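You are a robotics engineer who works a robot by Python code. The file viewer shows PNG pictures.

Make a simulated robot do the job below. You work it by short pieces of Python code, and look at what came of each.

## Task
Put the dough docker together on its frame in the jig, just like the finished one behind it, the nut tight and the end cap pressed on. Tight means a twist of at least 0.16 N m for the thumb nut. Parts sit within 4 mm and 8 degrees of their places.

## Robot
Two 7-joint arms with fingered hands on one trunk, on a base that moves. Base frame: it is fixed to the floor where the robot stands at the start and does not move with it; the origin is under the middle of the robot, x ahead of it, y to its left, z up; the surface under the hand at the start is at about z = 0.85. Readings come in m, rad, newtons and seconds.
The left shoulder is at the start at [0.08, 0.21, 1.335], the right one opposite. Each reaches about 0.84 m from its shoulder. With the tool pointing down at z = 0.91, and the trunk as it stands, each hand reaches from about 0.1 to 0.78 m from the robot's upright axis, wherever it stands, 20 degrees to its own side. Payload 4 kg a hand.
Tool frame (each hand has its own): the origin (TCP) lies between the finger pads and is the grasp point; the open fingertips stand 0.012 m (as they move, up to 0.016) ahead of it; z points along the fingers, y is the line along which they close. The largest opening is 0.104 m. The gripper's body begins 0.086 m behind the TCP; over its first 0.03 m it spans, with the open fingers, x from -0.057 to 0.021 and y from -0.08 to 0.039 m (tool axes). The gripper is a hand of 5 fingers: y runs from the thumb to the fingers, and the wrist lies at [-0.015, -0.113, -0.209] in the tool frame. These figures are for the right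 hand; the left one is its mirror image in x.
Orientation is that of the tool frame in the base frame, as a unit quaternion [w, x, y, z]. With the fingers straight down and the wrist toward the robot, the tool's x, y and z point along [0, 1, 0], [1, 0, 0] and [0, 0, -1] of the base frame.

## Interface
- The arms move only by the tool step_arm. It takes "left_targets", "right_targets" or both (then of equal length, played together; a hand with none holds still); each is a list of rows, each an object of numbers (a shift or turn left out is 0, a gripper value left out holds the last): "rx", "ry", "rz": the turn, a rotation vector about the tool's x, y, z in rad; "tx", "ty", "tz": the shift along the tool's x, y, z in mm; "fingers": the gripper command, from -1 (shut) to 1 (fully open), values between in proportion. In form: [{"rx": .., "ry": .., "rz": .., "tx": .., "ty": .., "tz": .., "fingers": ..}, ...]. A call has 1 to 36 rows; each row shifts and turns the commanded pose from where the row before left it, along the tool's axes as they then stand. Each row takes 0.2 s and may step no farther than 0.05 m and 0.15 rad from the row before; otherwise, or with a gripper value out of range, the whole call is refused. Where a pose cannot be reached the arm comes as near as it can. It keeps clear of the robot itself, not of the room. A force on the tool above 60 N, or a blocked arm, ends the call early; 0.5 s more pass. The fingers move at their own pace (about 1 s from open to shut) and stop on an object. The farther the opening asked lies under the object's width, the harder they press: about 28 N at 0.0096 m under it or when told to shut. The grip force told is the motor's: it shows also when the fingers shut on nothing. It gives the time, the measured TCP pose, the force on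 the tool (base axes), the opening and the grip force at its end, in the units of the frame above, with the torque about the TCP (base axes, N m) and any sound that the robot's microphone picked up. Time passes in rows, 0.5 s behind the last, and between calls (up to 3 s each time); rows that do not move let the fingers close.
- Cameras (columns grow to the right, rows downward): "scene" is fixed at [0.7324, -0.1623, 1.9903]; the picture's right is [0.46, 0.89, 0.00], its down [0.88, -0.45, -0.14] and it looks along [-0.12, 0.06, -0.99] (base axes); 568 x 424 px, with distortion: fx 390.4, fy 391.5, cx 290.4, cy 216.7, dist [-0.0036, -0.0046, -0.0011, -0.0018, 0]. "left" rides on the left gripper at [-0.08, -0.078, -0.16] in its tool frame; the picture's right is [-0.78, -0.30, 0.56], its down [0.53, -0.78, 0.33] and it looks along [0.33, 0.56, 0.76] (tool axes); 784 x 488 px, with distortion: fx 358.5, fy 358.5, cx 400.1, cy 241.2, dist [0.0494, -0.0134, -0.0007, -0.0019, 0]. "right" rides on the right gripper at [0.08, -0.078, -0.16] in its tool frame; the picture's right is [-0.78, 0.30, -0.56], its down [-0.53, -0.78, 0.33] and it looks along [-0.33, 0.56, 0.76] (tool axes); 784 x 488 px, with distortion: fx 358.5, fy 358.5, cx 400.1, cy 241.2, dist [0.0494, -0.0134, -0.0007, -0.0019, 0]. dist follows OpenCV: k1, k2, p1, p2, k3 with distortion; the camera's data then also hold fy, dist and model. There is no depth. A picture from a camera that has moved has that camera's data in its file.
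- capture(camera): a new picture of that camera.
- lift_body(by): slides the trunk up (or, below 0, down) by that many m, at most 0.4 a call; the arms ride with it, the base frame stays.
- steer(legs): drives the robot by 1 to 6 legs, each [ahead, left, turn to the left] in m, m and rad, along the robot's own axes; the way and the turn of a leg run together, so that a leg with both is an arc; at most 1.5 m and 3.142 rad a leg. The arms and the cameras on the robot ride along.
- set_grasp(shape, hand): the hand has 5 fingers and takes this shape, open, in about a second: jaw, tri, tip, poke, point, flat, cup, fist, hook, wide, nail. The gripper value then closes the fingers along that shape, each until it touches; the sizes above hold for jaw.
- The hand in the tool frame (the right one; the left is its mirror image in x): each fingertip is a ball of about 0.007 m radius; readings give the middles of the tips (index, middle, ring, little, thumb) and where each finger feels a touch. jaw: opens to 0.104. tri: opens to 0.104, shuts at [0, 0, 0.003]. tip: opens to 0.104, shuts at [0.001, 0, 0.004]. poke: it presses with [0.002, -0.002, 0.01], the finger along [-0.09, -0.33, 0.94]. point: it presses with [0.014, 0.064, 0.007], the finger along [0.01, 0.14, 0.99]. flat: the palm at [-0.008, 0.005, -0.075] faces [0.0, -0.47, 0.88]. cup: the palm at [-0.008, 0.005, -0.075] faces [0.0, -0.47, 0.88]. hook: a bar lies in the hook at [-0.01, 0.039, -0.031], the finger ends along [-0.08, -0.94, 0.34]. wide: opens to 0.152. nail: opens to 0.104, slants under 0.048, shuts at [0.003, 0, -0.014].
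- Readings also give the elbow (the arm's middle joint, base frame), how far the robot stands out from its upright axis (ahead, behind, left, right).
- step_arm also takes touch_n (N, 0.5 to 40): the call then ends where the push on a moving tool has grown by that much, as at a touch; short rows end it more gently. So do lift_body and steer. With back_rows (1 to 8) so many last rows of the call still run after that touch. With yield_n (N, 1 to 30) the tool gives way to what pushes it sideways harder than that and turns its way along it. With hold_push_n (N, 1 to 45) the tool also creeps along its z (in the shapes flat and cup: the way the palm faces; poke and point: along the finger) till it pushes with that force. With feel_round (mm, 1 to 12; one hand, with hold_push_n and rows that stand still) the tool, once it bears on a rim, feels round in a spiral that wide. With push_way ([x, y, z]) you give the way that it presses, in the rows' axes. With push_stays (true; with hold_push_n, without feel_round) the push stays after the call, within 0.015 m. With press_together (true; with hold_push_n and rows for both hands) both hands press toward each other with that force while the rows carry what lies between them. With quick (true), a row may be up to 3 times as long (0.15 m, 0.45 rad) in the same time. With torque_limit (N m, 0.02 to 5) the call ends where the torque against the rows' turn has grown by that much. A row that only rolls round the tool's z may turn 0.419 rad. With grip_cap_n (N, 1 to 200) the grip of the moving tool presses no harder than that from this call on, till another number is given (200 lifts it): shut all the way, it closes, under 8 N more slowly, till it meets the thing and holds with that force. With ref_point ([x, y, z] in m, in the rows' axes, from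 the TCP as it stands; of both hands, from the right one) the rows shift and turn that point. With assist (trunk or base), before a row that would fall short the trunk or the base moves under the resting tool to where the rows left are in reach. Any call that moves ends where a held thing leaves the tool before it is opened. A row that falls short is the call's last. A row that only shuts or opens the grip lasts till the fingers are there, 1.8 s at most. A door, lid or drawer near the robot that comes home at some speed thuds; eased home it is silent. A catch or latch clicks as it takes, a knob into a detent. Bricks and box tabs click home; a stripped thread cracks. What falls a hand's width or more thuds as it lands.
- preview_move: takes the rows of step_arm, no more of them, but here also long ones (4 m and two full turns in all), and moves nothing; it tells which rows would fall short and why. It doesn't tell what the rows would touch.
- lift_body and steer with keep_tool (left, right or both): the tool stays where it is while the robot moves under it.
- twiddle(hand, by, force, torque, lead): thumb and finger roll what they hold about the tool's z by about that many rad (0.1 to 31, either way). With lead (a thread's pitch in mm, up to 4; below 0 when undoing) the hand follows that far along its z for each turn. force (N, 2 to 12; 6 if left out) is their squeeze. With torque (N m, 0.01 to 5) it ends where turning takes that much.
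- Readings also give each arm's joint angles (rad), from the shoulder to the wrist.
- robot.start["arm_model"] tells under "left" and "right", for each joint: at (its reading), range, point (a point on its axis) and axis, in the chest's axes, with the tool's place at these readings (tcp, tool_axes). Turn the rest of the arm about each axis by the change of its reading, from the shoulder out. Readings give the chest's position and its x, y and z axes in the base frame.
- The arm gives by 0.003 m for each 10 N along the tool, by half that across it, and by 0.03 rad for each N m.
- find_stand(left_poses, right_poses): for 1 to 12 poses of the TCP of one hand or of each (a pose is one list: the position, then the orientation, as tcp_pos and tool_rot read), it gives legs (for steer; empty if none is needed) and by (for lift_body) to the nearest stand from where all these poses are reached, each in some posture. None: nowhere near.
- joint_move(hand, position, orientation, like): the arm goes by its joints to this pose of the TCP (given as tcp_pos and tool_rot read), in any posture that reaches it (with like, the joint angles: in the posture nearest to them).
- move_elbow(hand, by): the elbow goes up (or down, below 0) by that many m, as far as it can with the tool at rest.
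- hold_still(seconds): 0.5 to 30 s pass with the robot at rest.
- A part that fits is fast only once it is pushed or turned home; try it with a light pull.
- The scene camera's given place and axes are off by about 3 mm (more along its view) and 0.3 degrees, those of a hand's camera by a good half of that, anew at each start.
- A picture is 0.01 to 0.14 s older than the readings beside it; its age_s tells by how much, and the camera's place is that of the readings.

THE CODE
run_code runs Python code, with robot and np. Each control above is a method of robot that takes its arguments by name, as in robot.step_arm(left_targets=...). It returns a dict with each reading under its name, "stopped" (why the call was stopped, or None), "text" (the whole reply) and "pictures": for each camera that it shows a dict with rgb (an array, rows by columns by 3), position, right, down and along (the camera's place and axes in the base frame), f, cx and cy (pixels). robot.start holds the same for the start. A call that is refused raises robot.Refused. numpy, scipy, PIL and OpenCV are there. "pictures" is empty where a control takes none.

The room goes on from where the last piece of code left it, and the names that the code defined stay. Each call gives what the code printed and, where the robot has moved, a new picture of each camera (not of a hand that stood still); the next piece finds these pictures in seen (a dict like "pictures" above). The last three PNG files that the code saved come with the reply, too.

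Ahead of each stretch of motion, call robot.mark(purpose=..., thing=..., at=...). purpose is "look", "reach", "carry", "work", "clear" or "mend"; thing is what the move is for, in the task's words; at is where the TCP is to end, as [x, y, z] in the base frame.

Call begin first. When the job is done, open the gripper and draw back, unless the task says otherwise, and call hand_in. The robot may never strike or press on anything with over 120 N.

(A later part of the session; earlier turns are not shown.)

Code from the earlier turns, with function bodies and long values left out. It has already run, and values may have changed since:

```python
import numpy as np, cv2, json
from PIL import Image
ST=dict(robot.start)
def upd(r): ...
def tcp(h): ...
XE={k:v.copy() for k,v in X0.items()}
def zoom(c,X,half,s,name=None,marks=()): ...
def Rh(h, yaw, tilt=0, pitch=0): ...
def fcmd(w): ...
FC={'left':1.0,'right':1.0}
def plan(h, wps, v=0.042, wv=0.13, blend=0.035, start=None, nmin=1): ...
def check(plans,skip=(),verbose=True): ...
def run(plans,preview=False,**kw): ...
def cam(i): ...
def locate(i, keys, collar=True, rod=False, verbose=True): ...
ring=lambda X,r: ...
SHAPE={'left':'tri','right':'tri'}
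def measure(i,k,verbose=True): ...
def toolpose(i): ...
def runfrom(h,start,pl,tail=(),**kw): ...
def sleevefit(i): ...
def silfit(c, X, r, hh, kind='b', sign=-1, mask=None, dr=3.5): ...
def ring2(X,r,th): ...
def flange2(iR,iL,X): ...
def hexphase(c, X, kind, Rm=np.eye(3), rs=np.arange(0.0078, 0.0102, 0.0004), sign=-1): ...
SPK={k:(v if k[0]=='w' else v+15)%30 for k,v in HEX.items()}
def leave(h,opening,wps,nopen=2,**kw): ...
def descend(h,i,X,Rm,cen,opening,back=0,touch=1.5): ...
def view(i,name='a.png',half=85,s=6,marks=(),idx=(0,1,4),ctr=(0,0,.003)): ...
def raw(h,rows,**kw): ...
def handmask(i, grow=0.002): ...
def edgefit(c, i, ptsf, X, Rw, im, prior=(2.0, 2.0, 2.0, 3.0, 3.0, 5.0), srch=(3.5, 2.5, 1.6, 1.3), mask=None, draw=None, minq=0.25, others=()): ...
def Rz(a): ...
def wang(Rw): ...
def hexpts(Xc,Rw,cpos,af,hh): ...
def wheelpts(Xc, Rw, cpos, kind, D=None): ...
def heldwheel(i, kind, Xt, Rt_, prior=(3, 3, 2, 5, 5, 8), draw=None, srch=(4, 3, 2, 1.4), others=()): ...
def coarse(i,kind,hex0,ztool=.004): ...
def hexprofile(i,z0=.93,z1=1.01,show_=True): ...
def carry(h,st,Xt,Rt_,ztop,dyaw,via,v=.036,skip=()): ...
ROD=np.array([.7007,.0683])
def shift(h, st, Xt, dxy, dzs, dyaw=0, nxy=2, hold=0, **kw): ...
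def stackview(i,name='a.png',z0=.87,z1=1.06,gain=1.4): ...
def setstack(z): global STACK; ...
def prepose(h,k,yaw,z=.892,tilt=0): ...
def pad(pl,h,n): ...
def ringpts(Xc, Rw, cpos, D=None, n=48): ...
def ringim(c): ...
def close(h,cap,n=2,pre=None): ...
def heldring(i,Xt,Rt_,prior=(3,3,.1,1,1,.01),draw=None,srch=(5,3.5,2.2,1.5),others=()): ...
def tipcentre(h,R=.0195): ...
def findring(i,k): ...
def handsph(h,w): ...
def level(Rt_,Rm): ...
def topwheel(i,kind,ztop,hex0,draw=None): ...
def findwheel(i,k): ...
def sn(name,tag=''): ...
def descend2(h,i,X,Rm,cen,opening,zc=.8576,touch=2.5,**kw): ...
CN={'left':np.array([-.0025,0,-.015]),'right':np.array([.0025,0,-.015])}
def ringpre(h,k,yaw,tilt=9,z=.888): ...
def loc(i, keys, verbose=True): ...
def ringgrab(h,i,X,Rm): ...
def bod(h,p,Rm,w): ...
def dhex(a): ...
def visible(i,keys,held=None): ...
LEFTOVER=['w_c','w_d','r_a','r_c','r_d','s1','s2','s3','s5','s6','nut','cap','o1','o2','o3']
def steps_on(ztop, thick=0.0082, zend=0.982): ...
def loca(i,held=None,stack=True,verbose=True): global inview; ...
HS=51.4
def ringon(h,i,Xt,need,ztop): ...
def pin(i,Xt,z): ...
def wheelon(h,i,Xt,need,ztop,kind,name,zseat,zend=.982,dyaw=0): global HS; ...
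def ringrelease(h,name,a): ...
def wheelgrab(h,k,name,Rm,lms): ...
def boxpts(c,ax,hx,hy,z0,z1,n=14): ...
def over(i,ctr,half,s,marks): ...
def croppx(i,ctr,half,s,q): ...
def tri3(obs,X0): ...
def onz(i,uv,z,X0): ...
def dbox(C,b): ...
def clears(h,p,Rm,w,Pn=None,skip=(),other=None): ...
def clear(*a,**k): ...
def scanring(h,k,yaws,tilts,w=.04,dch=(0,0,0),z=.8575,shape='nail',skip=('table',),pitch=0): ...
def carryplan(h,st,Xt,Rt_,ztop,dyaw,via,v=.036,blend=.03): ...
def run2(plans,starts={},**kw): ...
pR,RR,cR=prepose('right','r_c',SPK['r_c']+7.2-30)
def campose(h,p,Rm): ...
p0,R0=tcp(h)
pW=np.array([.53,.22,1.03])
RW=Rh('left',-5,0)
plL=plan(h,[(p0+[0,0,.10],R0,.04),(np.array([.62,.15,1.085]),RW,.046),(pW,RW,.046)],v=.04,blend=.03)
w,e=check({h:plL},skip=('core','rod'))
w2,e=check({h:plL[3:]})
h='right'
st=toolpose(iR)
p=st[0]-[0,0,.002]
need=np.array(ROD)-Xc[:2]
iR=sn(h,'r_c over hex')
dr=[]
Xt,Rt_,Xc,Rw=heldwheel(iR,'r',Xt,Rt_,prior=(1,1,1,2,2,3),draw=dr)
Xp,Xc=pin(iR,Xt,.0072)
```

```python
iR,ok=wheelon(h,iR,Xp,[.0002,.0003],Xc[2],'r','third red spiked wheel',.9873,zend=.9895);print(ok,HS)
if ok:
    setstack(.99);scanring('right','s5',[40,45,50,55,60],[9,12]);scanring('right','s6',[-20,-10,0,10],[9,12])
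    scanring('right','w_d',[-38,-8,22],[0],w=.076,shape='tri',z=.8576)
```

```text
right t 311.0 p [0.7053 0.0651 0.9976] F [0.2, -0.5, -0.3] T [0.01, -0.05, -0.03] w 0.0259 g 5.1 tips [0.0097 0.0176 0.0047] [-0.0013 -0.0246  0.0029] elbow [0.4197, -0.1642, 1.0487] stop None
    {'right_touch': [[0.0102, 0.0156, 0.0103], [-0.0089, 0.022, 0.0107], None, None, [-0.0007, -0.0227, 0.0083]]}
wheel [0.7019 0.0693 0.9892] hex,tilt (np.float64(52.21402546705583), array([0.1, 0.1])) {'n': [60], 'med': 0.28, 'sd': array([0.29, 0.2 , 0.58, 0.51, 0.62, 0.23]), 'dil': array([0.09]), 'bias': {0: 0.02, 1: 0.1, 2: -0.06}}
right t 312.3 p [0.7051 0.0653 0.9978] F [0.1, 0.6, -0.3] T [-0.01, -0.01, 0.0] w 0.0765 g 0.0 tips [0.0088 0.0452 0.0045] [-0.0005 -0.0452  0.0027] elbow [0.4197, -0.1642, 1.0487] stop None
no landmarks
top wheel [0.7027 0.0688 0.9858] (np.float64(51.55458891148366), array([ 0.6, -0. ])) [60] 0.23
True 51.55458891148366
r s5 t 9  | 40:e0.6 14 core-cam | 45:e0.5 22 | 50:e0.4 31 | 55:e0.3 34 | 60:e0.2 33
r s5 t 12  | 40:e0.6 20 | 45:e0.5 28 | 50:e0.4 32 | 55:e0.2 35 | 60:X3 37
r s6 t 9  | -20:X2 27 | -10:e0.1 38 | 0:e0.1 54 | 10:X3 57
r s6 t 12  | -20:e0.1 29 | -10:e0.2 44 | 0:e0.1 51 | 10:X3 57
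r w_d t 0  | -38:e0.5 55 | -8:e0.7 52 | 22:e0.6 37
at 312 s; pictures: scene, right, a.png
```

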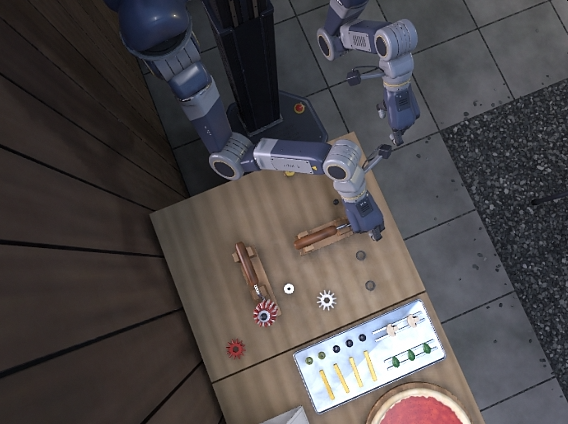

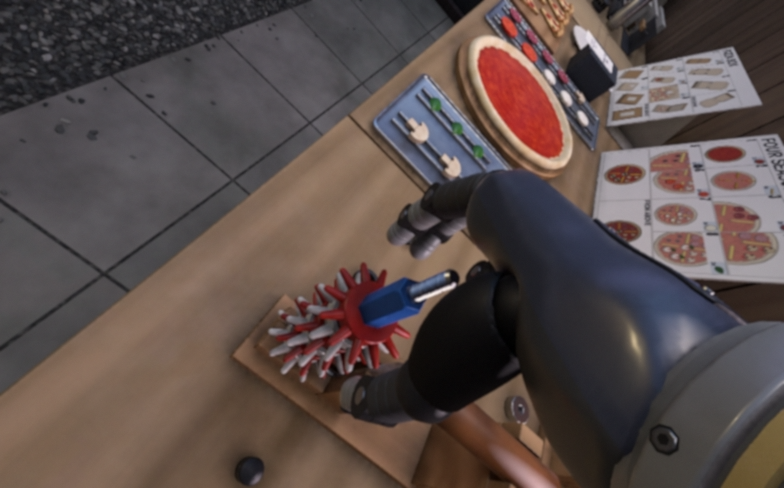

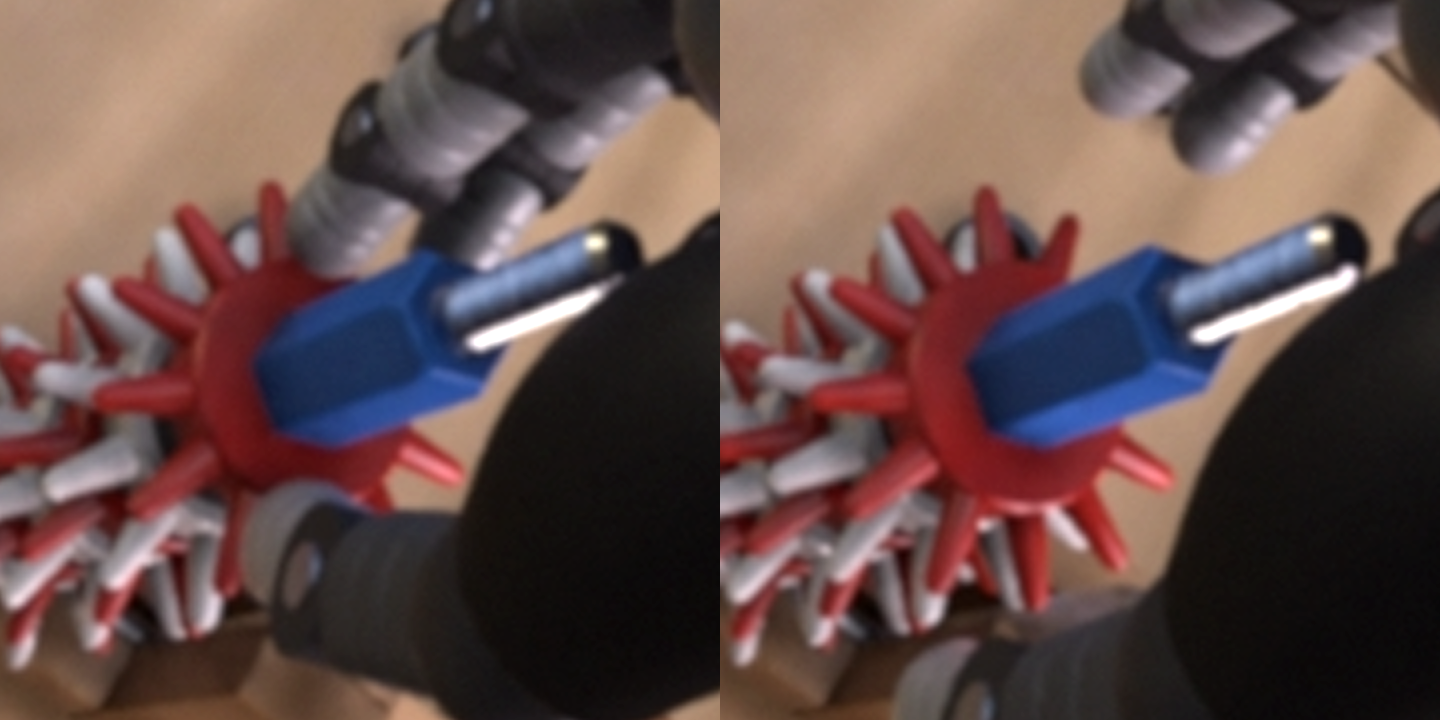

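```python
print({k:v for k,v in ST.items() if 'stands' in k or 'chest' in k or 'base' in k or 'trunk' in k})
XE['rodp']=np.r_[ROD,1.05]
for dch in((0,0,0),(0,0,-.04),(0,0,-.07),(.04,0,0)):
    print('---',dch)
    scanring('right','s6',[-10,0,15],[9],dch=dch)
    scanring('right','r_d',[-27,3],[0],w=.076,shape='tri',z=.8576,dch=dch)
    scanring('left','nut',[-30,-15,0,15,30],[0,9],w=.045,shape='nail',dch=dch)
    scanring('right','rodp',[-20,10,40],[0,9],w=.04,shape='tri',z=1.10,dch=dch,skip=('table','rod','core','stack'))
    scanring('left','rodp',[-40,-10,20],[0,9],w=.04,shape='tri',z=1.10,dch=dch,skip=('table','rod','core','stack'))
    scanring('left','wash1',[-4.5],[0],w=.046,shape='tri',z=.8576,dch=dch)
```

```text
{'trunk travel left (down, up)': [-0.67, 0.17], 'stands out': [0.608, 0.27, 0.276, 0.284], 'chest position': [0.1713, 0.0303, 1.2958], 'chest axes': [[1.0, -0.003, -0.002], [0.003, 1.0, -0.0004], [0.002, 0.0004, 1.0]]}
--- (0, 0, 0)
r s6 t 9  | -10:e0.1 38 | 0:e0.1 54 | 15:X6 55
r r_d t 0  | -27:e0.3 -7 roller-cam | 3:X6 18 wall-wrist
l nut t 0  | -30:X22 11 handle-hand | -15:X26 13 handle-hand | 0:X36 21 | 15:X52 20 | 30:X71 9 mblock-hand
l nut t 9  | -30:X21 4 post-hand | -15:X17 3 handle-hand | 0:X22 4 handle-hand | 15:X34 15 handle-hand | 30:X51 13 mbase-hand
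r rodp t 0  | -20:e1.4 140 | 10:e1.5 138 | 40:e1.5 134
r rodp t 9  | -20:e1.5 140 | 10:e1.6 137 | 40:e1.5 134
l rodp t 0  | -40:e1.6 134 | -10:e1.7 139 | 20:e1.6 139
l rodp t 9  | -40:e1.5 135 | -10:e1.7 139 | 20:e1.7 138
l wash1 t 0  | -4.5:e1.7 143
--- (0, 0, -0.04)
r s6 t 9  | -10:e0.4 38 | 0:e0.4 45 | 15:e0.3 51
r r_d t 0  | -27:e0.5 -7 roller-cam | 3:e0.2 18 wall-wrist
l nut t 0  | -30:X9 11 handle-hand | -15:X13 13 handle-hand | 0:X24 21 | 15:X40 20 | 30:X59 9 mblock-hand
l nut t 9  | -30:X7 4 post-hand | -15:X3 3 handle-hand | 0:X8 4 handle-hand | 15:X21 15 handle-hand | 30:X39 13 mbase-hand
r rodp t 0  | -20:e1.4 140 | 10:e1.5 138 | 40:e1.5 127
r rodp t 9  | -20:e1.5 140 | 10:e1.6 136 | 40:e1.4 124
l rodp t 0  | -40:e1.6 134 | -10:e1.7 139 | 20:e1.6 139
l rodp t 9  | -40:e1.5 135 | -10:e1.7 139 | 20:e1.7 138
l wash1 t 0  | -4.5:e1.8 143
--- (0, 0, -0.07)
r s6 t 9  | -10:e0.5 36 | 0:e0.5 36 | 15:e0.4 41
r r_d t 0  | -27:e0.6 -7 roller-cam | 3:e0.4 18 wall-wrist
l nut t 0  | -30:e0.1 11 handle-hand | -15:X4 13 handle-hand | 0:X16 21 | 15:X32 20 | 30:X52 9 mblock-hand
l nut t 9  | -30:e0.1 4 post-hand | -15:e0.2 3 handle-hand | 0:e0.1 4 handle-hand | 15:X12 15 handle-hand | 30:X31 13 mbase-hand
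r rodp t 0  | -20:e1.4 140 | 10:e1.5 136 | 40:e1.5 117
r rodp t 9  | -20:e1.5 140 | 10:e1.5 126 | 40:e1.4 113
l rodp t 0  | -40:e1.6 134 | -10:e1.6 139 | 20:e1.5 139
l rodp t 9  | -40:e1.5 135 | -10:e1.7 139 | 20:e1.7 138
l wash1 t 0  | -4.5:e1.9 143
--- (0.04, 0, 0)
r s6 t 9  | -10:e0.6 38 | 0:e0.6 45 | 15:e0.5 49
r r_d t 0  | -27:e0.7 -7 roller-cam | 3:e0.5 18 wall-wrist
l nut t 0  | -30:e0.2 11 handle-hand | -15:X2 13 handle-hand | 0:X14 21 | 15:X31 20 | 30:X50 9 mblock-hand
l nut t 9  | -30:e0.2 4 post-hand | -15:e0.3 3 handle-hand | 0:e0.1 4 handle-hand | 15:X12 15 handle-hand | 30:X30 13 mbase-hand
r rodp t 0  | -20:e1.5 140 | 10:e1.7 135 | 40:e1.7 119
r rodp t 9  | -20:e1.7 140 | 10:e1.7 129 | 40:e1.6 117
l rodp t 0  | -40:e1.8 134 | -10:e1.8 139 | 20:e1.7 139
l rodp t 9  | -40:e1.7 135 | -10:e1.9 139 | 20:e1.8 138
l wash1 t 0  | -4.5:e1.8 143
at 312 s; pictures: none, as the robot has not moved
```

```python
h='right'
pR,RR=ringpre(h,'s5',52,9,z=.897);p0,R0=tcp(h)
plR=plan(h,[(p0+[0,0,.10],R0,.075),(np.array([.785,.04,1.085]),Rh(h,44,8),.06),(pR+[0,0,.11],RR,.055),(pR,RR,.055)],v=.036,blend=.025)
w,e=check({h:plR},skip=('core','rod','stack'));w2,e=check({h:plR[3:]});scanring(h,'s5',[52],[9],w=.104,z=.897)
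assert min(w[h][0],w2[h][0])>.015 and e<.001
robot.mark(purpose='reach',thing='sixth spacer ring',at=[float(v) for v in pR-[0,0,.04]])
run({h:plR})
upd(robot.set_grasp(shape='nail',hand=h));SHAPE[h]='nail';FC[h]=1
raw(h,[dict(fingers=fcmd(.038))],grip_cap_n=12)
iR=sn(h,'s5 pre');loc(iR,['s6','o1','o2']);XR=findring(iR,'s5')
p,Rm=toolpose(iR);print('cen now',p+Rm@CN[h])
zoom(cam(iR),XR,50,6,'a.png',marks=[ring(XR,.0136),ring(XR,.0098)]);
```

```text
clearance {'right': (0.037, 'block', 'hand', 15)} ik 0.0 rows 16
clearance {'right': (0.037, 'block', 'hand', 12)} ik 0.0 rows 13
r s5 t 9  | 52:e0.6 27
right t 316.0 p [0.7956 0.0372 0.8818] F [-0.1, 1.0, -0.5] T [0.01, 0.0, -0.02] w 0.0545 g 0.0 tips [0.0084 0.0337 0.0042] [ 0.     -0.0346  0.0033] elbow [0.4703, -0.1673, 1.092] stop None
   off [ 2.2 -0.5  0. ] mm [ 0.06  0.08 -0.29] deg
    {"right joints allow a turn about the tool's z of": [1.745, -0.349]}
right t 318.4 p [0.7954 0.0371 0.8818] F [0.5, -0.8, -0.8] T [0.02, -0.03, 0.01] w 0.0359 g 0.1 tips [ 0.003   0.0228 -0.0139] [ 0.001  -0.026  -0.0154] elbow [0.4703, -0.1673, 1.092] stop None
no landmarks
s5 [0.7936 0.0375 0.8585] 0.2 [76]
cen now [0.7939 0.037  0.8964]
at 318 s; pictures: scene, right, a.png
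```

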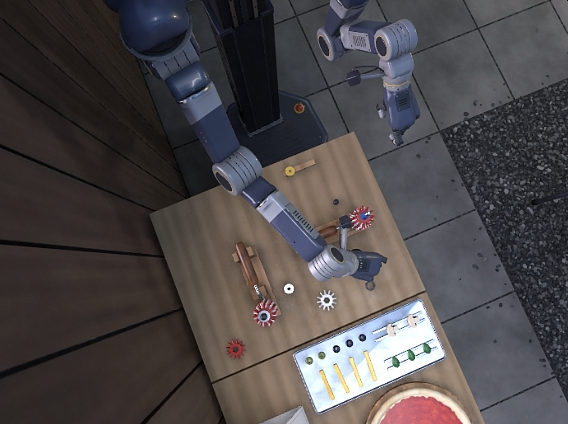

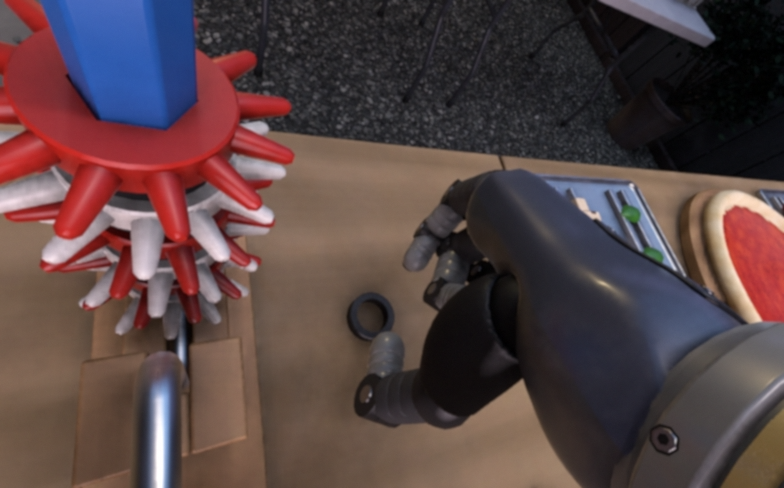

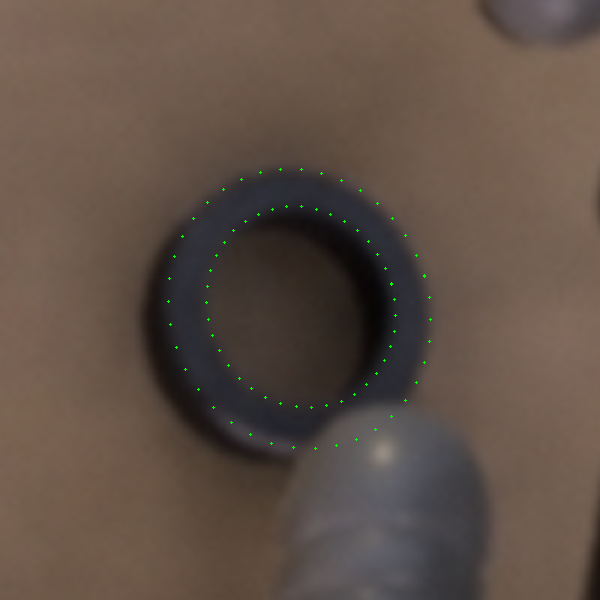

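```python
p,Rm=toolpose(iR);print(clears(h,p-[0,0,.04],Rm,.04,bod(h,p-[0,0,.04],Rm,.04)[1],('table',))[:4])
robot.mark(purpose='reach',thing='sixth spacer ring',at=[.7936,.0375,.8425])
iR=ringgrab(h,iR,XR+[.0005,0,0],RR)
LEFTOVER.remove('s5')
view(iR,'b.png',half=60,s=5,idx=(0,4),ctr=(0,0,-.012))
p,Rm=toolpose(iR)
Xt,Rt_,Xc,Rw=heldring(iR,Rm.T@(np.r_[XR[:2],.8585]-p),Rm.T,prior=(3,3,.1,1,1,.01));print(Xt)
assert abs(Xt[0]-.003)<.0018 and abs(ST[h+'_width']-.022)<.002 and ST[h+'_grip_force']>3.5
robot.mark(purpose='carry',thing='sixth spacer ring',at=[.70,.066,1.053])
carry(h,(p,Rm),Xt,Rt_,1.068,-36,[(p+[0,0,.06],0),(p+[0,0,.17],0),(np.array([.775,.04,1.08]),.5)],v=.034)
iR=sn(h,'s5 over rod');loca(iR,(Xt,.016))
dr=[];Xt,Rt_,Xc,Rw=heldring(iR,Xt,Rt_,prior=(2,2,.3,6,6,.01),draw=dr);print(Xt,'need',(np.array(ROD)-Xc[:2])*1e3)
Image.fromarray(dr[0]).save('a.png')
```

```text
[(0.033, 'base', 'hand'), (0.034, 'core', 'cam'), (0.035, 'handle', 'cam'), (0.038, 'block', 'hand')]
right t 321.5 p [0.7941 0.0379 0.8418] F [0.8, -0.2, -0.6] T [0.01, 0.0, -0.02] w 0.0327 g 6.0 tips [ 0.0017  0.0211 -0.0151] [ 0.0016 -0.0218 -0.0162] elbow [0.4717, -0.159, 1.0999] stop stopped in row 13 (right hand): the force on the tool changed by as much as was asked; the commanded pose now lies on the row's line, as far along as the tool got
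tip z 0.8569 0.8581 None
right t 322.9 p [0.7937 0.0379 0.8421] F [1.0, -0.6, 3.0] T [0.01, 0.0, 0.0] w 0.0234 g 5.0 tips [ 0.0031  0.0188 -0.0144] [ 0.0021 -0.0197 -0.0147] elbow [0.4707, -0.1597, 1.0986] stop None
    {'right_touch': [[0.0042, 0.0148, -0.0125], None, None, None, [0.0032, -0.0148, -0.0123]]}
ring [0.7938 0.0389 0.8585] tilt [0.2 0.2] {'n': [66], 'med': 0.21, 'sd': array([0.08, 0.07, 0.1 , 0.5 , 0.43, 0.01]), 'dil': array([-0.35]), 'bias': {0: -0.0, 1: 0.05, 2: 0.03, 3: -0.0}}
[ 0.0047 -0.0002 -0.0152]
clearance {'right': (0.014, 'rod', 'tip', 12)} ik 0.0002 rows 13
right t 325.9 p [0.6992 0.0667 1.0518] F [-0.4, -0.3, 0.4] T [0.03, 0.01, 0.01] w 0.0231 g 3.5 tips [ 0.002   0.0186 -0.014 ] [ 0.0042 -0.0188 -0.0153] elbow [0.4349, -0.1644, 1.0578] stop None
    {'right_touch': [[0.0042, 0.0135, -0.0134], None, None, None, [0.0041, -0.0124, -0.0146]]}
stack wheel [-0.7 -0.  -0. ] 51.6 [46] 0.32
pic 125 pe [ 0.1  0.3 -0.4  0.6  0.   0.8] chi2 1.5 {'nut': 0.04, 'cap': 0.06} dropped ['top']
ring [0.6973 0.068  1.0666] tilt [-0.4 -0.4] {'n': [59], 'med': 0.16, 'sd': array([0.16, 0.07, 0.28, 0.56, 0.57, 0.01]), 'dil': array([-0.55]), 'bias': {0: 0.08, 1: -0.05, 2: -0.05, 3: 0.04}}
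[ 0.0052 -0.0005 -0.0152] need [3.447  0.2515]
at 326 s; pictures: scene, right, b.png, a.png
```

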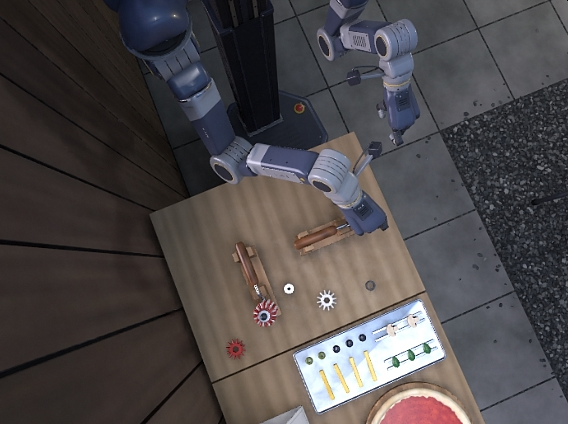

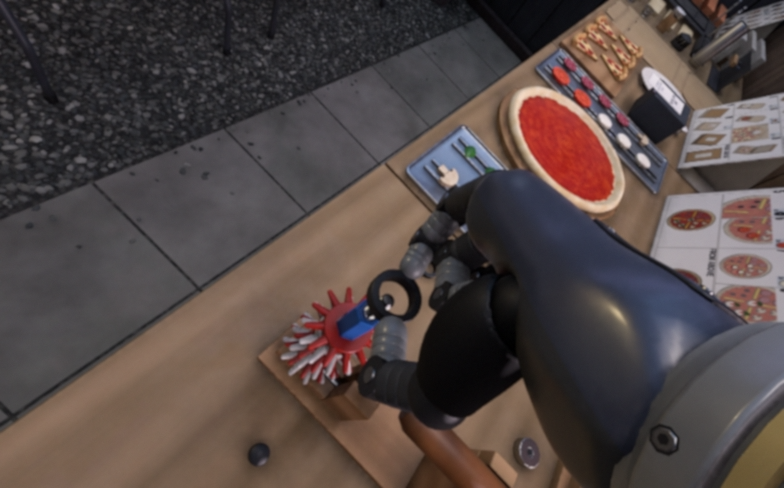

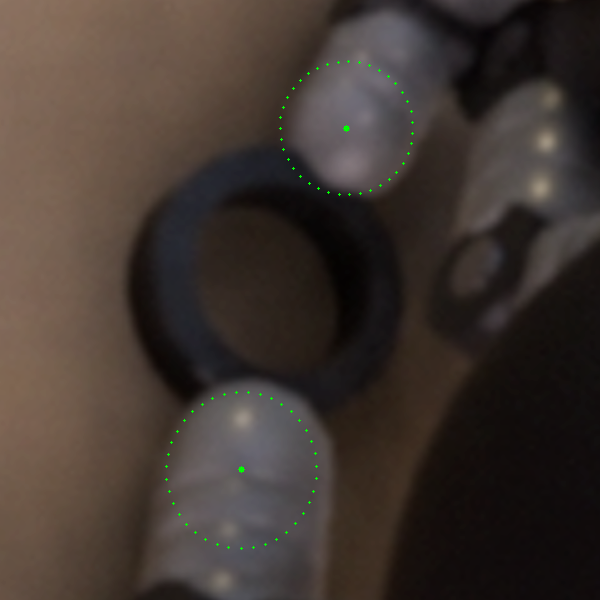

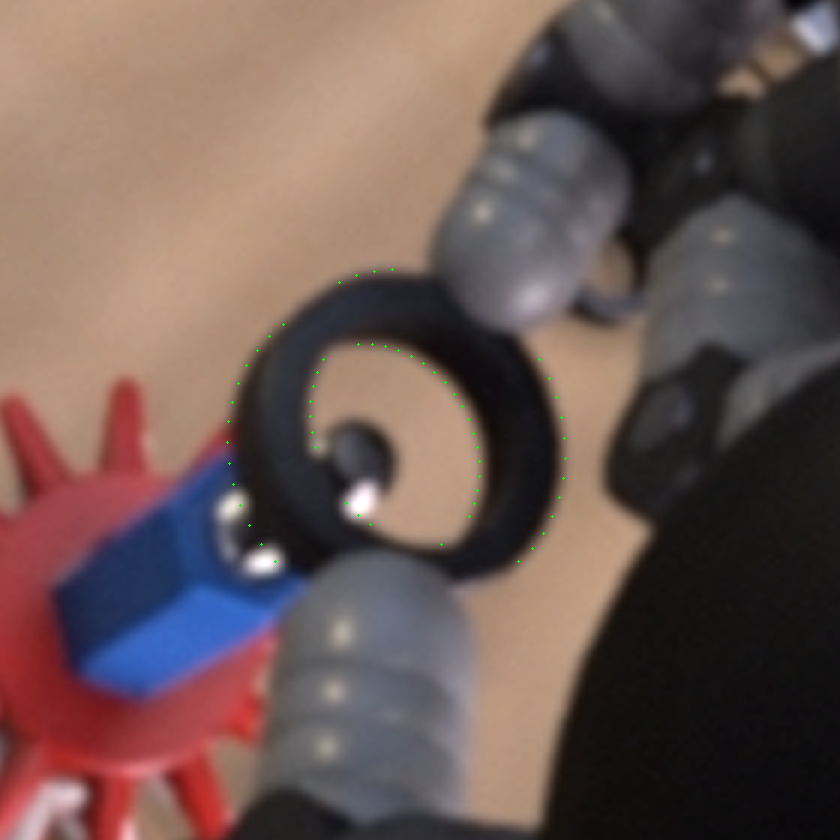

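```python
need=np.array(ROD)-Xc[:2]
shift(h,toolpose(iR),Xt,need*.75,[1,4,10,10,6,2],0)
iR=sn(h,'s5 over hex');loca(iR,(Xt,.016))
Xt,Rt_,Xc,Rw=heldring(iR,Xt,Rt_,prior=(1,1,.3,3,3,.01));need=np.array(ROD)-Xc[:2];print(Xt,'need',need*1e3)
zoom(cam(iR),np.r_[ROD,1.03],50,6,'b.png',marks=[ring(np.r_[ROD,1.052],.003),ring(Xc,.0136)])
if np.linalg.norm(need)<.0025 and abs(Xt[2]+.015)<.001 and np.abs(wang(Rw)[1]).max()<5:
    iR,ok,a=ringon(h,iR,Xt,need*.85,Xc[2]);print(ok)
    if ok:iR=ringrelease(h,'sixth spacer ring',a)
```

```text
right t 327.4 p [0.702  0.0661 1.019 ] F [-0.2, -0.1, 0.0] T [0.02, -0.01, -0.03] w 0.0231 g 3.3 tips [ 0.002   0.0186 -0.014 ] [ 0.0042 -0.0188 -0.0153] elbow [0.4181, -0.1686, 1.0485] stop None
    {'right_touch': [[0.0045, 0.0144, -0.0138], None, None, None, [0.0038, -0.0126, -0.0143]]}
stack wheel [-0.1  0.1 -0. ] 51.9 [40] 0.22
pic 126 pe [ 0.2 -0.1 -0.5  0.8  0.2  0.5] chi2 2.4 {'cap': 0.11, 'top': 0.3} dropped []
ring [0.7004 0.0687 1.0355] tilt [ 1.1 -0.3] {'n': [51], 'med': 0.4, 'sd': array([0.25, 0.1 , 0.4 , 0.75, 0.92, 0.01]), 'dil': array([-0.2]), 'bias': {0: 0.27, 1: -0.19, 2: -0.45, 3: 0.07}}
[ 0.005   0.0001 -0.0153] need [ 0.2994 -0.4125]
right t 330.0 p [0.7028 0.0661 0.9932] F [0.3, 0.4, -0.4] T [-0.01, -0.02, 0.0] w 0.0225 g 2.7 tips [ 0.0031  0.0186 -0.0137] [ 0.0017 -0.0195 -0.0152] elbow [0.4062, -0.1704, 1.04] stop None
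    {'right_touch': [[0.004, 0.0141, -0.0125], None, None, None, [0.0044, -0.0141, -0.0133]]}
False
at 330 s; pictures: scene, right, b.png, a.png
```

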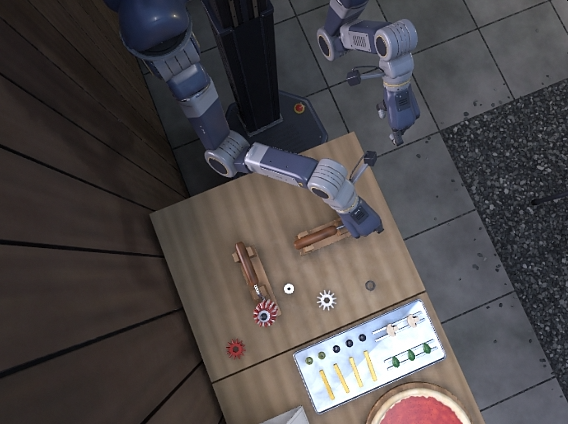

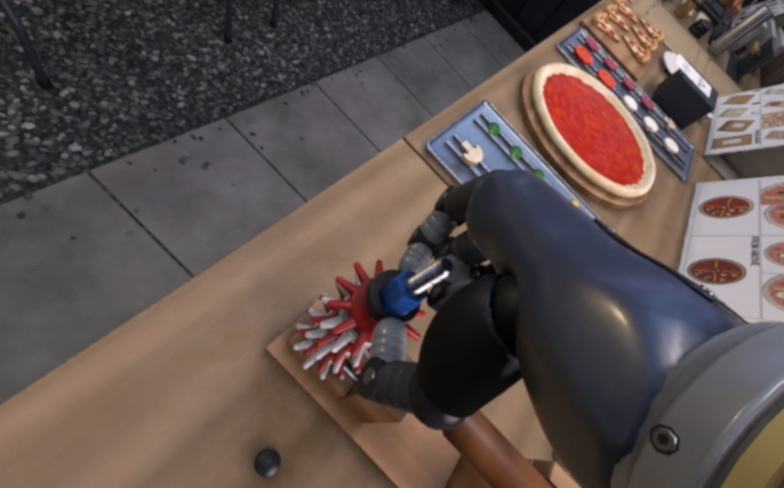

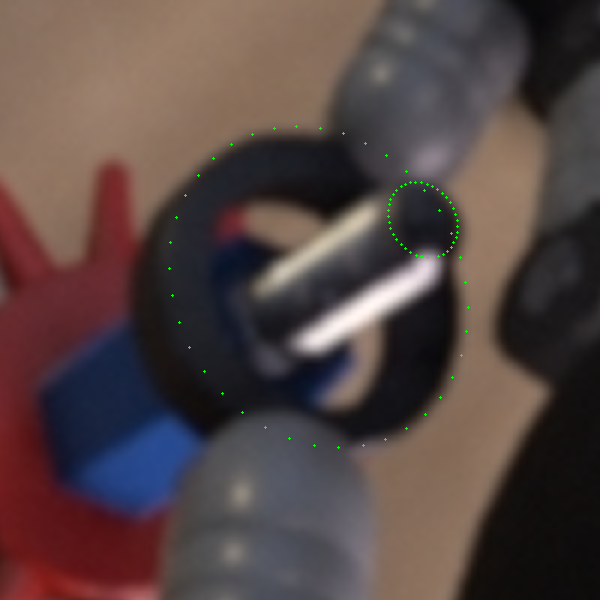

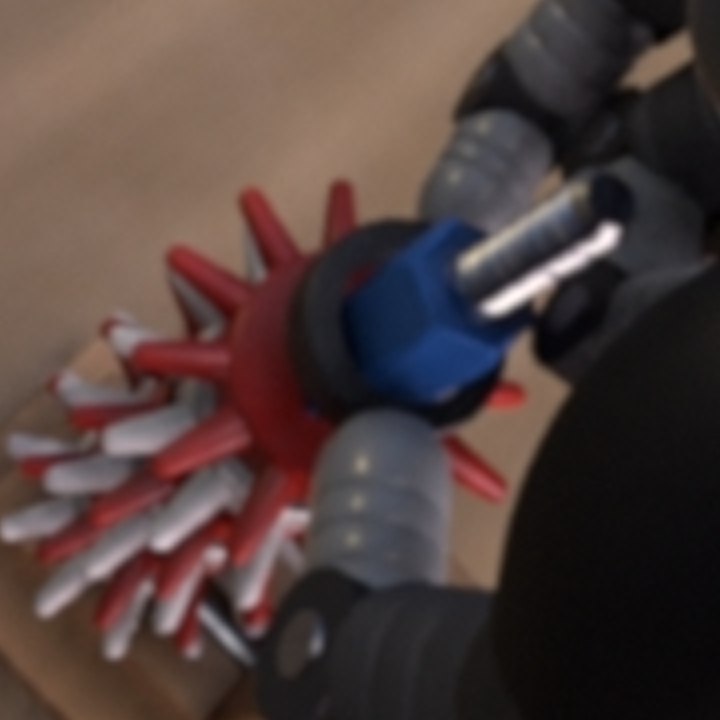

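```python
iR=ringrelease(h,'sixth spacer ring',a);setstack(.997)
im=Image.open('a.png');im.save('b.png')
pR,RR,cR=prepose(h,'w_d',SPK['w_d']+7.2-30);p0,R0=tcp(h)
plR=plan(h,[(p0+[0,0,.095],R0,.04),(np.array([.82,-.07,1.075]),RR,.055),(pR+[0,0,.08],RR,.065),(pR,RR,.076)],v=.04,blend=.03)
w,e=check({h:plR},skip=('core','rod','stack'));w2,e=check({h:plR[3:]});assert min(w[h][0],w2[h][0])>.015 and e<.001
robot.mark(purpose='reach',thing='fourth white spiked wheel',at=[float(v) for v in pR])
run({h:plR})
upd(robot.set_grasp(shape='tri',hand=h));SHAPE[h]='tri';FC[h]=1
iR,Xt,Rt_,Xc,Rw=wheelgrab(h,'w_d','fourth white spiked wheel',RR,['w_d','s6','o1','o2'])
```

```text
right t 331.4 p [0.7029 0.0661 0.9935] F [-1.0, 0.1, 0.3] T [-0.02, -0.03, 0.01] w 0.0402 g 0.1 tips [ 0.0022  0.0266 -0.0139] [ 0.001  -0.0276 -0.0146] elbow [0.4062, -0.1704, 1.04] stop None
clearance {'right': (0.067, 'bend', 'tip', 0)} ik 0.0 rows 14
clearance {'right': (0.049, 'rod', 'tip', 0)} ik 0.0 rows 11
right t 334.7 p [ 0.8598 -0.1139  0.8935] F [-0.1, -0.1, 0.3] T [0.0, 0.01, -0.03] w 0.0748 g 0.0 tips [0.0005 0.0448 0.0037] [-0.0002 -0.0464  0.0026] elbow [0.4514, -0.1975, 1.0696] stop None
   off [-0.4  0.9 -2.5] mm [ 0.53 -0.21 -0.01] deg
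    {"right joints allow a turn about the tool's z of": [0.873, -1.222]}
pic 129 pe [ 0.4  0.5 -0.4  0.4 -0.2  0.4] chi2 1.9 {'w_d': 0.08, 's6': 0.03, 'o1': 0.01, 'o2': 0.02} dropped []
w_d [-0.0118  0.2278 -0.0012] 14.573980866174715 [108] 0.24
right t 339.0 p [ 0.8608 -0.114   0.8634] F [0.1, 0.3, 0.2] T [0.01, 0.01, -0.01] w 0.0765 g 0.0 tips [0.0085 0.046  0.004 ] [-0.0008 -0.0465  0.0027] elbow [0.4527, -0.1934, 1.073] stop None
    {'a touch in row 12; it went on from row 14': ''}
right t 341.5 p [ 0.8624 -0.1153  0.8654] F [0.7, 0.8, 3.1] T [-0.01, -0.01, -0.01] w 0.0308 g 4.8 tips [0.0083 0.0195 0.0043] [-0.0005 -0.0241  0.0038] elbow [0.4517, -0.1938, 1.0744] stop None
    {'right_touch': [[0.0097, 0.0176, 0.0104], [-0.011, 0.0219, 0.0093], None, None, [-0.0014, -0.0233, 0.0086]]}
[[0.0083, 0.0195, 0.0043], [-0.0089, 0.0246, 0.0035]] [-0.0005, -0.0241, 0.0038]
pic 130 pe [ 0.4  0.2  0.4  0.8 -0.2 -0.8] chi2 2.9 {'s6': 0.04, 'o1': 0.09, 'o2': 0.18} dropped []
wheel [ 0.8586 -0.1105  0.859 ] hex,tilt (np.float64(19.974083862081617), array([ 1.5, -1. ])) {'n': [83], 'med': 0.27, 'sd': array([0.22, 0.26, 0.58, 0.41, 0.55, 0.21]), 'dil': array([0.15]), 'bias': {0: -0.08, 1: 0.05, 2: 0.06}}
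[ 0.0043 -0.0034  0.0059]
at 342 s; pictures: scene, right, b.png, a.png
```

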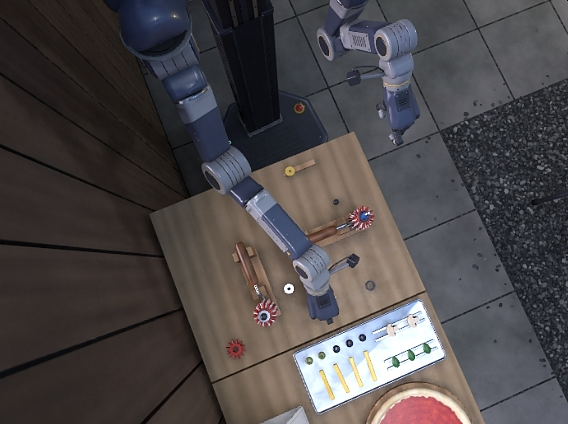

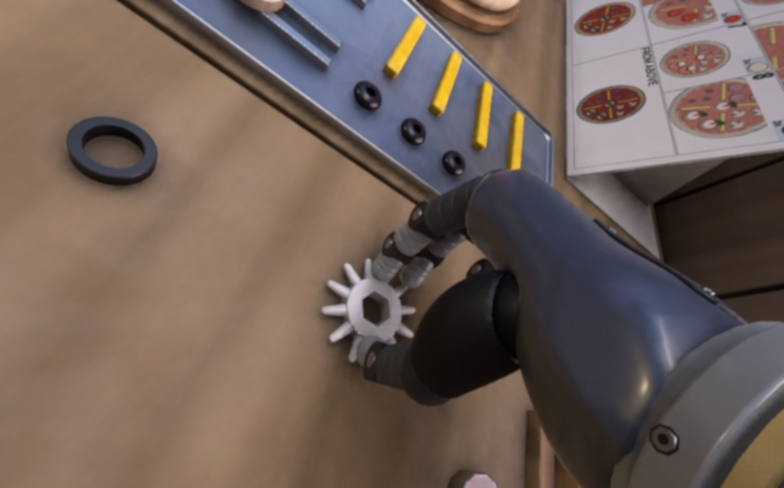

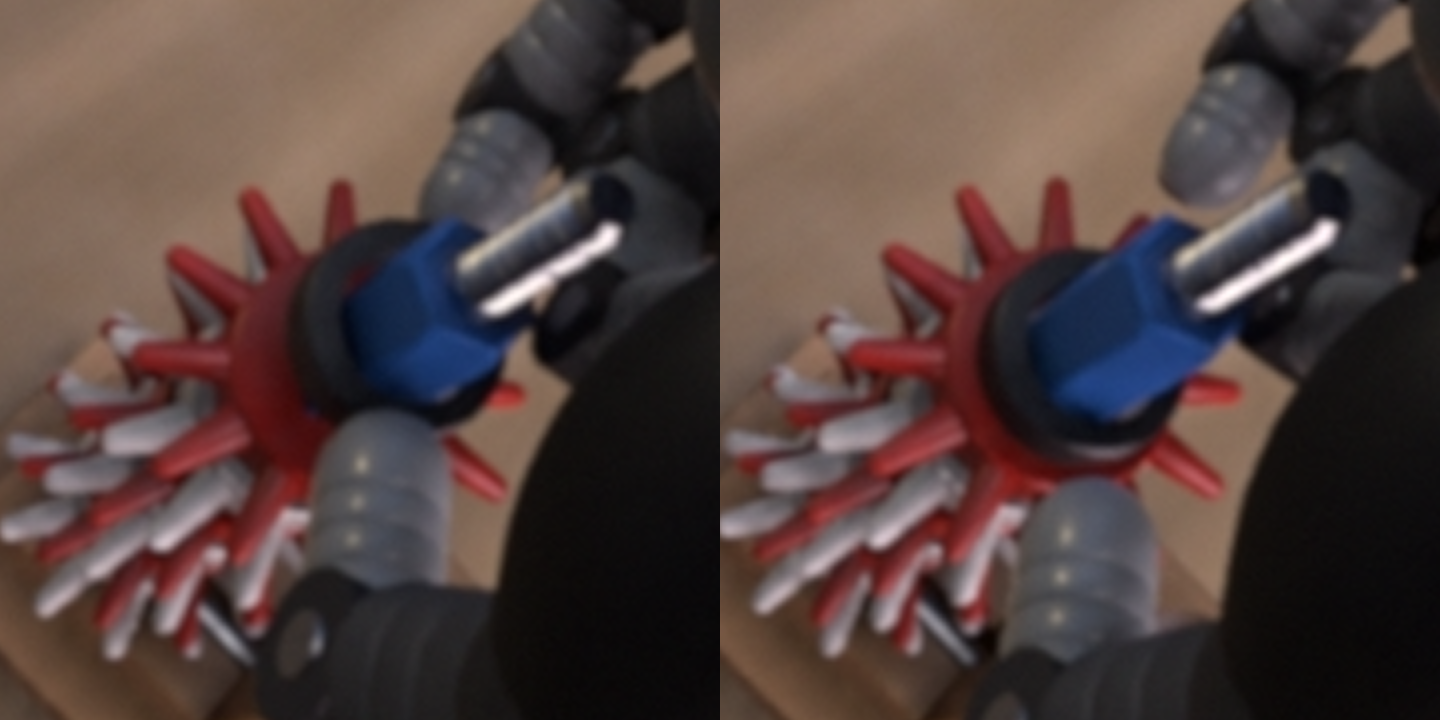

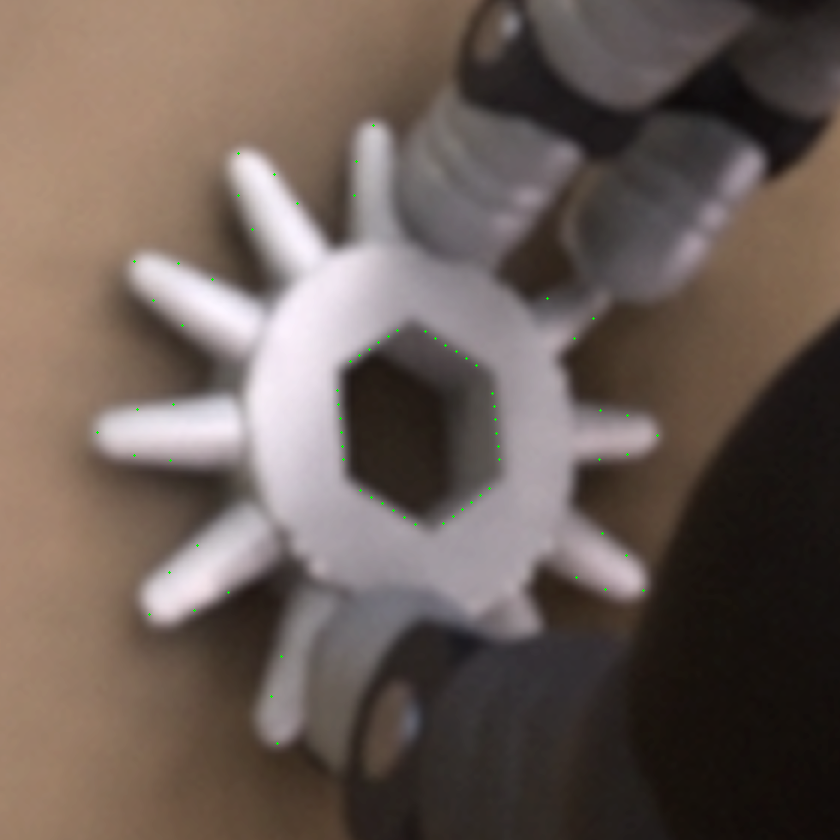

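```python
LEFTOVER.remove('w_d');HS=51.8
robot.mark(purpose='carry',thing='fourth white spiked wheel',at=[.705,.066,1.075])
st=toolpose(iR);p=st[0]-[0,0,.002]
carry(h,(p,st[1]),Xt,Rt_,1.068,dhex(wang(Rw)[0])%60,[(p+[0,0,.06],0),(np.array([.82,-.06,1.06]),.6)],v=.034)
iR=sn(h,'w_d over rod');loca(iR,(Xt,.03))
dr=[];Xt,Rt_,Xc,Rw=heldwheel(iR,'w',Xt,Rt_,prior=(1.5,1.5,1.5,3,3,3),draw=dr);Xp,Xc=pin(iR,Xt,.0063);print(Xt,Xc,'need',(np.array(ROD)-Xc[:2])*1e3,dhex(wang(Rw)[0]))
Image.fromarray(dr[0]).save('a.png')
```

```text
clearance {'right': (0.017, 'rod', 'tip', 13)} ik 0.0002 rows 14
right t 344.8 p [0.7047 0.0668 1.0741] F [-0.1, -0.9, -0.3] T [0.03, 0.02, -0.04] w 0.0292 g 5.2 tips [0.0106 0.0187 0.0034] [-0.0005 -0.0244  0.0027] elbow [0.4524, -0.1598, 1.072] stop None
    {'right_touch': [[0.0099, 0.0189, 0.0107], [-0.0096, 0.023, 0.01], None, None, [-0.0002, -0.0243, 0.0087]]}
stack wheel [-0.7  0.7 -0. ] 51.8 [54] 0.26
pic 131 pe [ 0.9 -0.2 -1.   1.7  0.6  0.8] chi2 15.3 {'cap': 0.22, 'top': 0.65} dropped []
wheel [0.7003 0.068  1.0677] hex,tilt (np.float64(51.210760495325864), array([0.4, 0.1])) {'n': [78], 'med': 0.3, 'sd': array([0.38, 0.13, 0.58, 0.52, 0.54, 0.23]), 'dil': array([-0.25]), 'bias': {0: 0.07, 1: -0.07, 2: -0.01}}
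[ 0.0039 -0.003   0.0061] [0.7004 0.068  1.0674] need [0.2564 0.3419] 0.5892395046741328
at 345 s; pictures: scene, right, a.png
```

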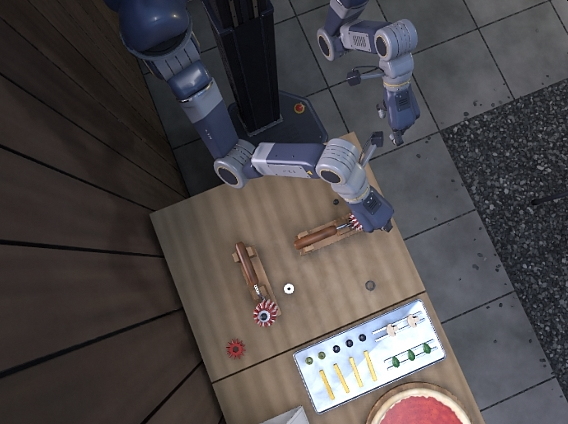

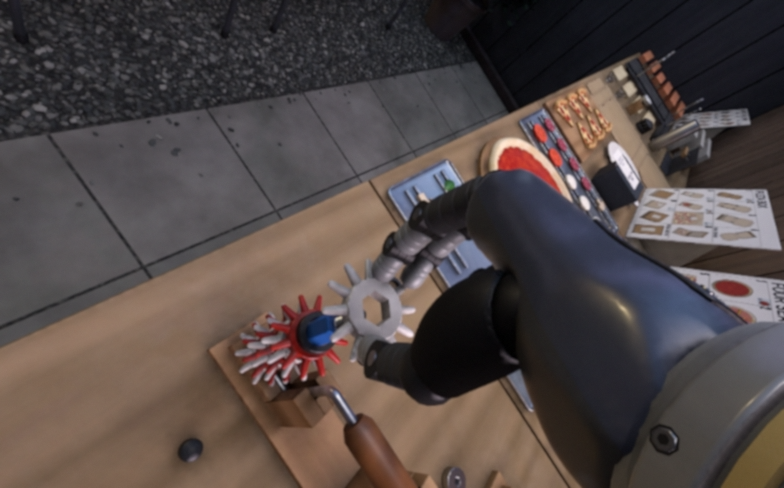

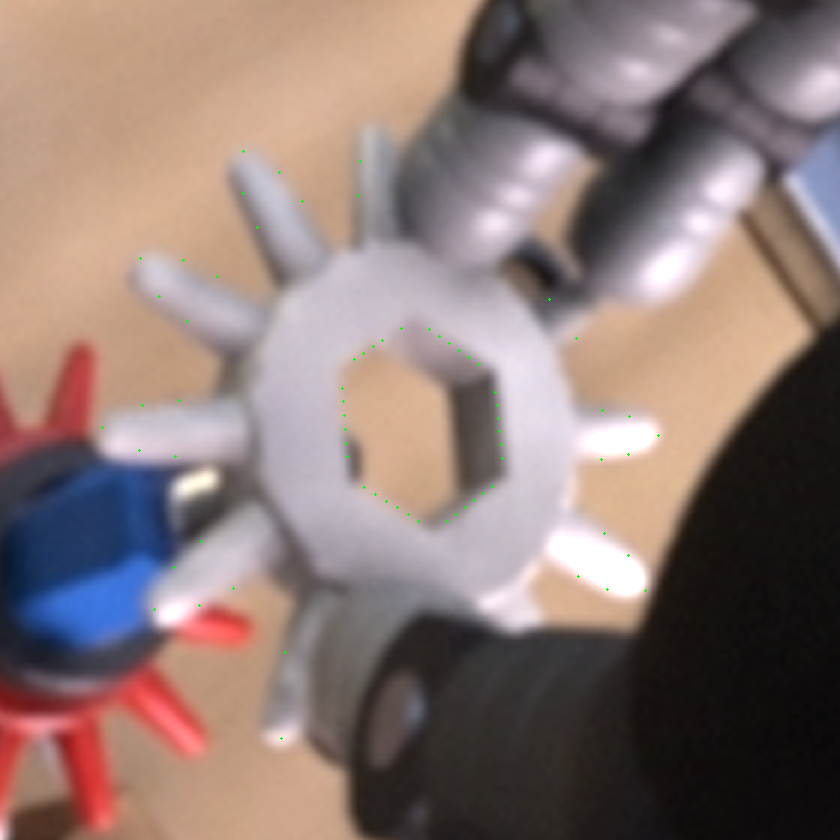

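```python
shift(h,toolpose(iR),Xp,[0,0],[3,8,12,7,3],dhex(wang(Rw)[0]))
iR=sn(h,'w_d over hex');loca(iR,(Xp,.03))
dr=[];Xt,Rt_,Xc,Rw=heldwheel(iR,'w',Xt,Rt_,prior=(1,1,1,2,2,3),draw=dr);Xp,Xc=pin(iR,Xt,.0063);print(Xt,Xc,'need',(np.array(ROD)-Xc[:2])*1e3,dhex(wang(Rw)[0]))
zoom(cam(iR),np.r_[ROD,1.03],60,7,'a.png',marks=[ring(np.r_[ROD,1.052],.003)]);
```

```text
right t 346.1 p [0.7059 0.0665 1.0416] F [-0.9, 0.0, -0.6] T [0.0, 0.0, 0.01] w 0.0292 g 4.9 tips [0.0106 0.0187 0.0034] [-0.0005 -0.0244  0.0027] elbow [0.4348, -0.1673, 1.0612] stop None
    {'right_touch': [[0.0102, 0.0189, 0.0109], [-0.0097, 0.0226, 0.0101], None, None, [-0.0015, -0.0243, 0.0086]]}
stack wheel [ 0.2 -0.5 -0. ] 51.8 [40] 0.24
pic 132 pe [-0.3 -0.2 -0.  -0.2  0.3 -0.1] chi2 0.6 {'top': 0.07} dropped ['cap']
wheel [0.7005 0.0694 1.0376] hex,tilt (np.float64(52.33664233686506), array([ 0.1, -2. ])) {'n': [72], 'med': 0.32, 'sd': array([0.45, 0.17, 0.74, 0.54, 0.74, 0.19]), 'dil': array([0.06]), 'bias': {0: -0.07, 1: -0.02, 2: 0.06}}
[ 0.005  -0.0042  0.0035] [0.7023 0.0687 1.0349] need [-1.6101 -0.4135] -0.5366423368650644
at 346 s; pictures: scene, right, a.png
```

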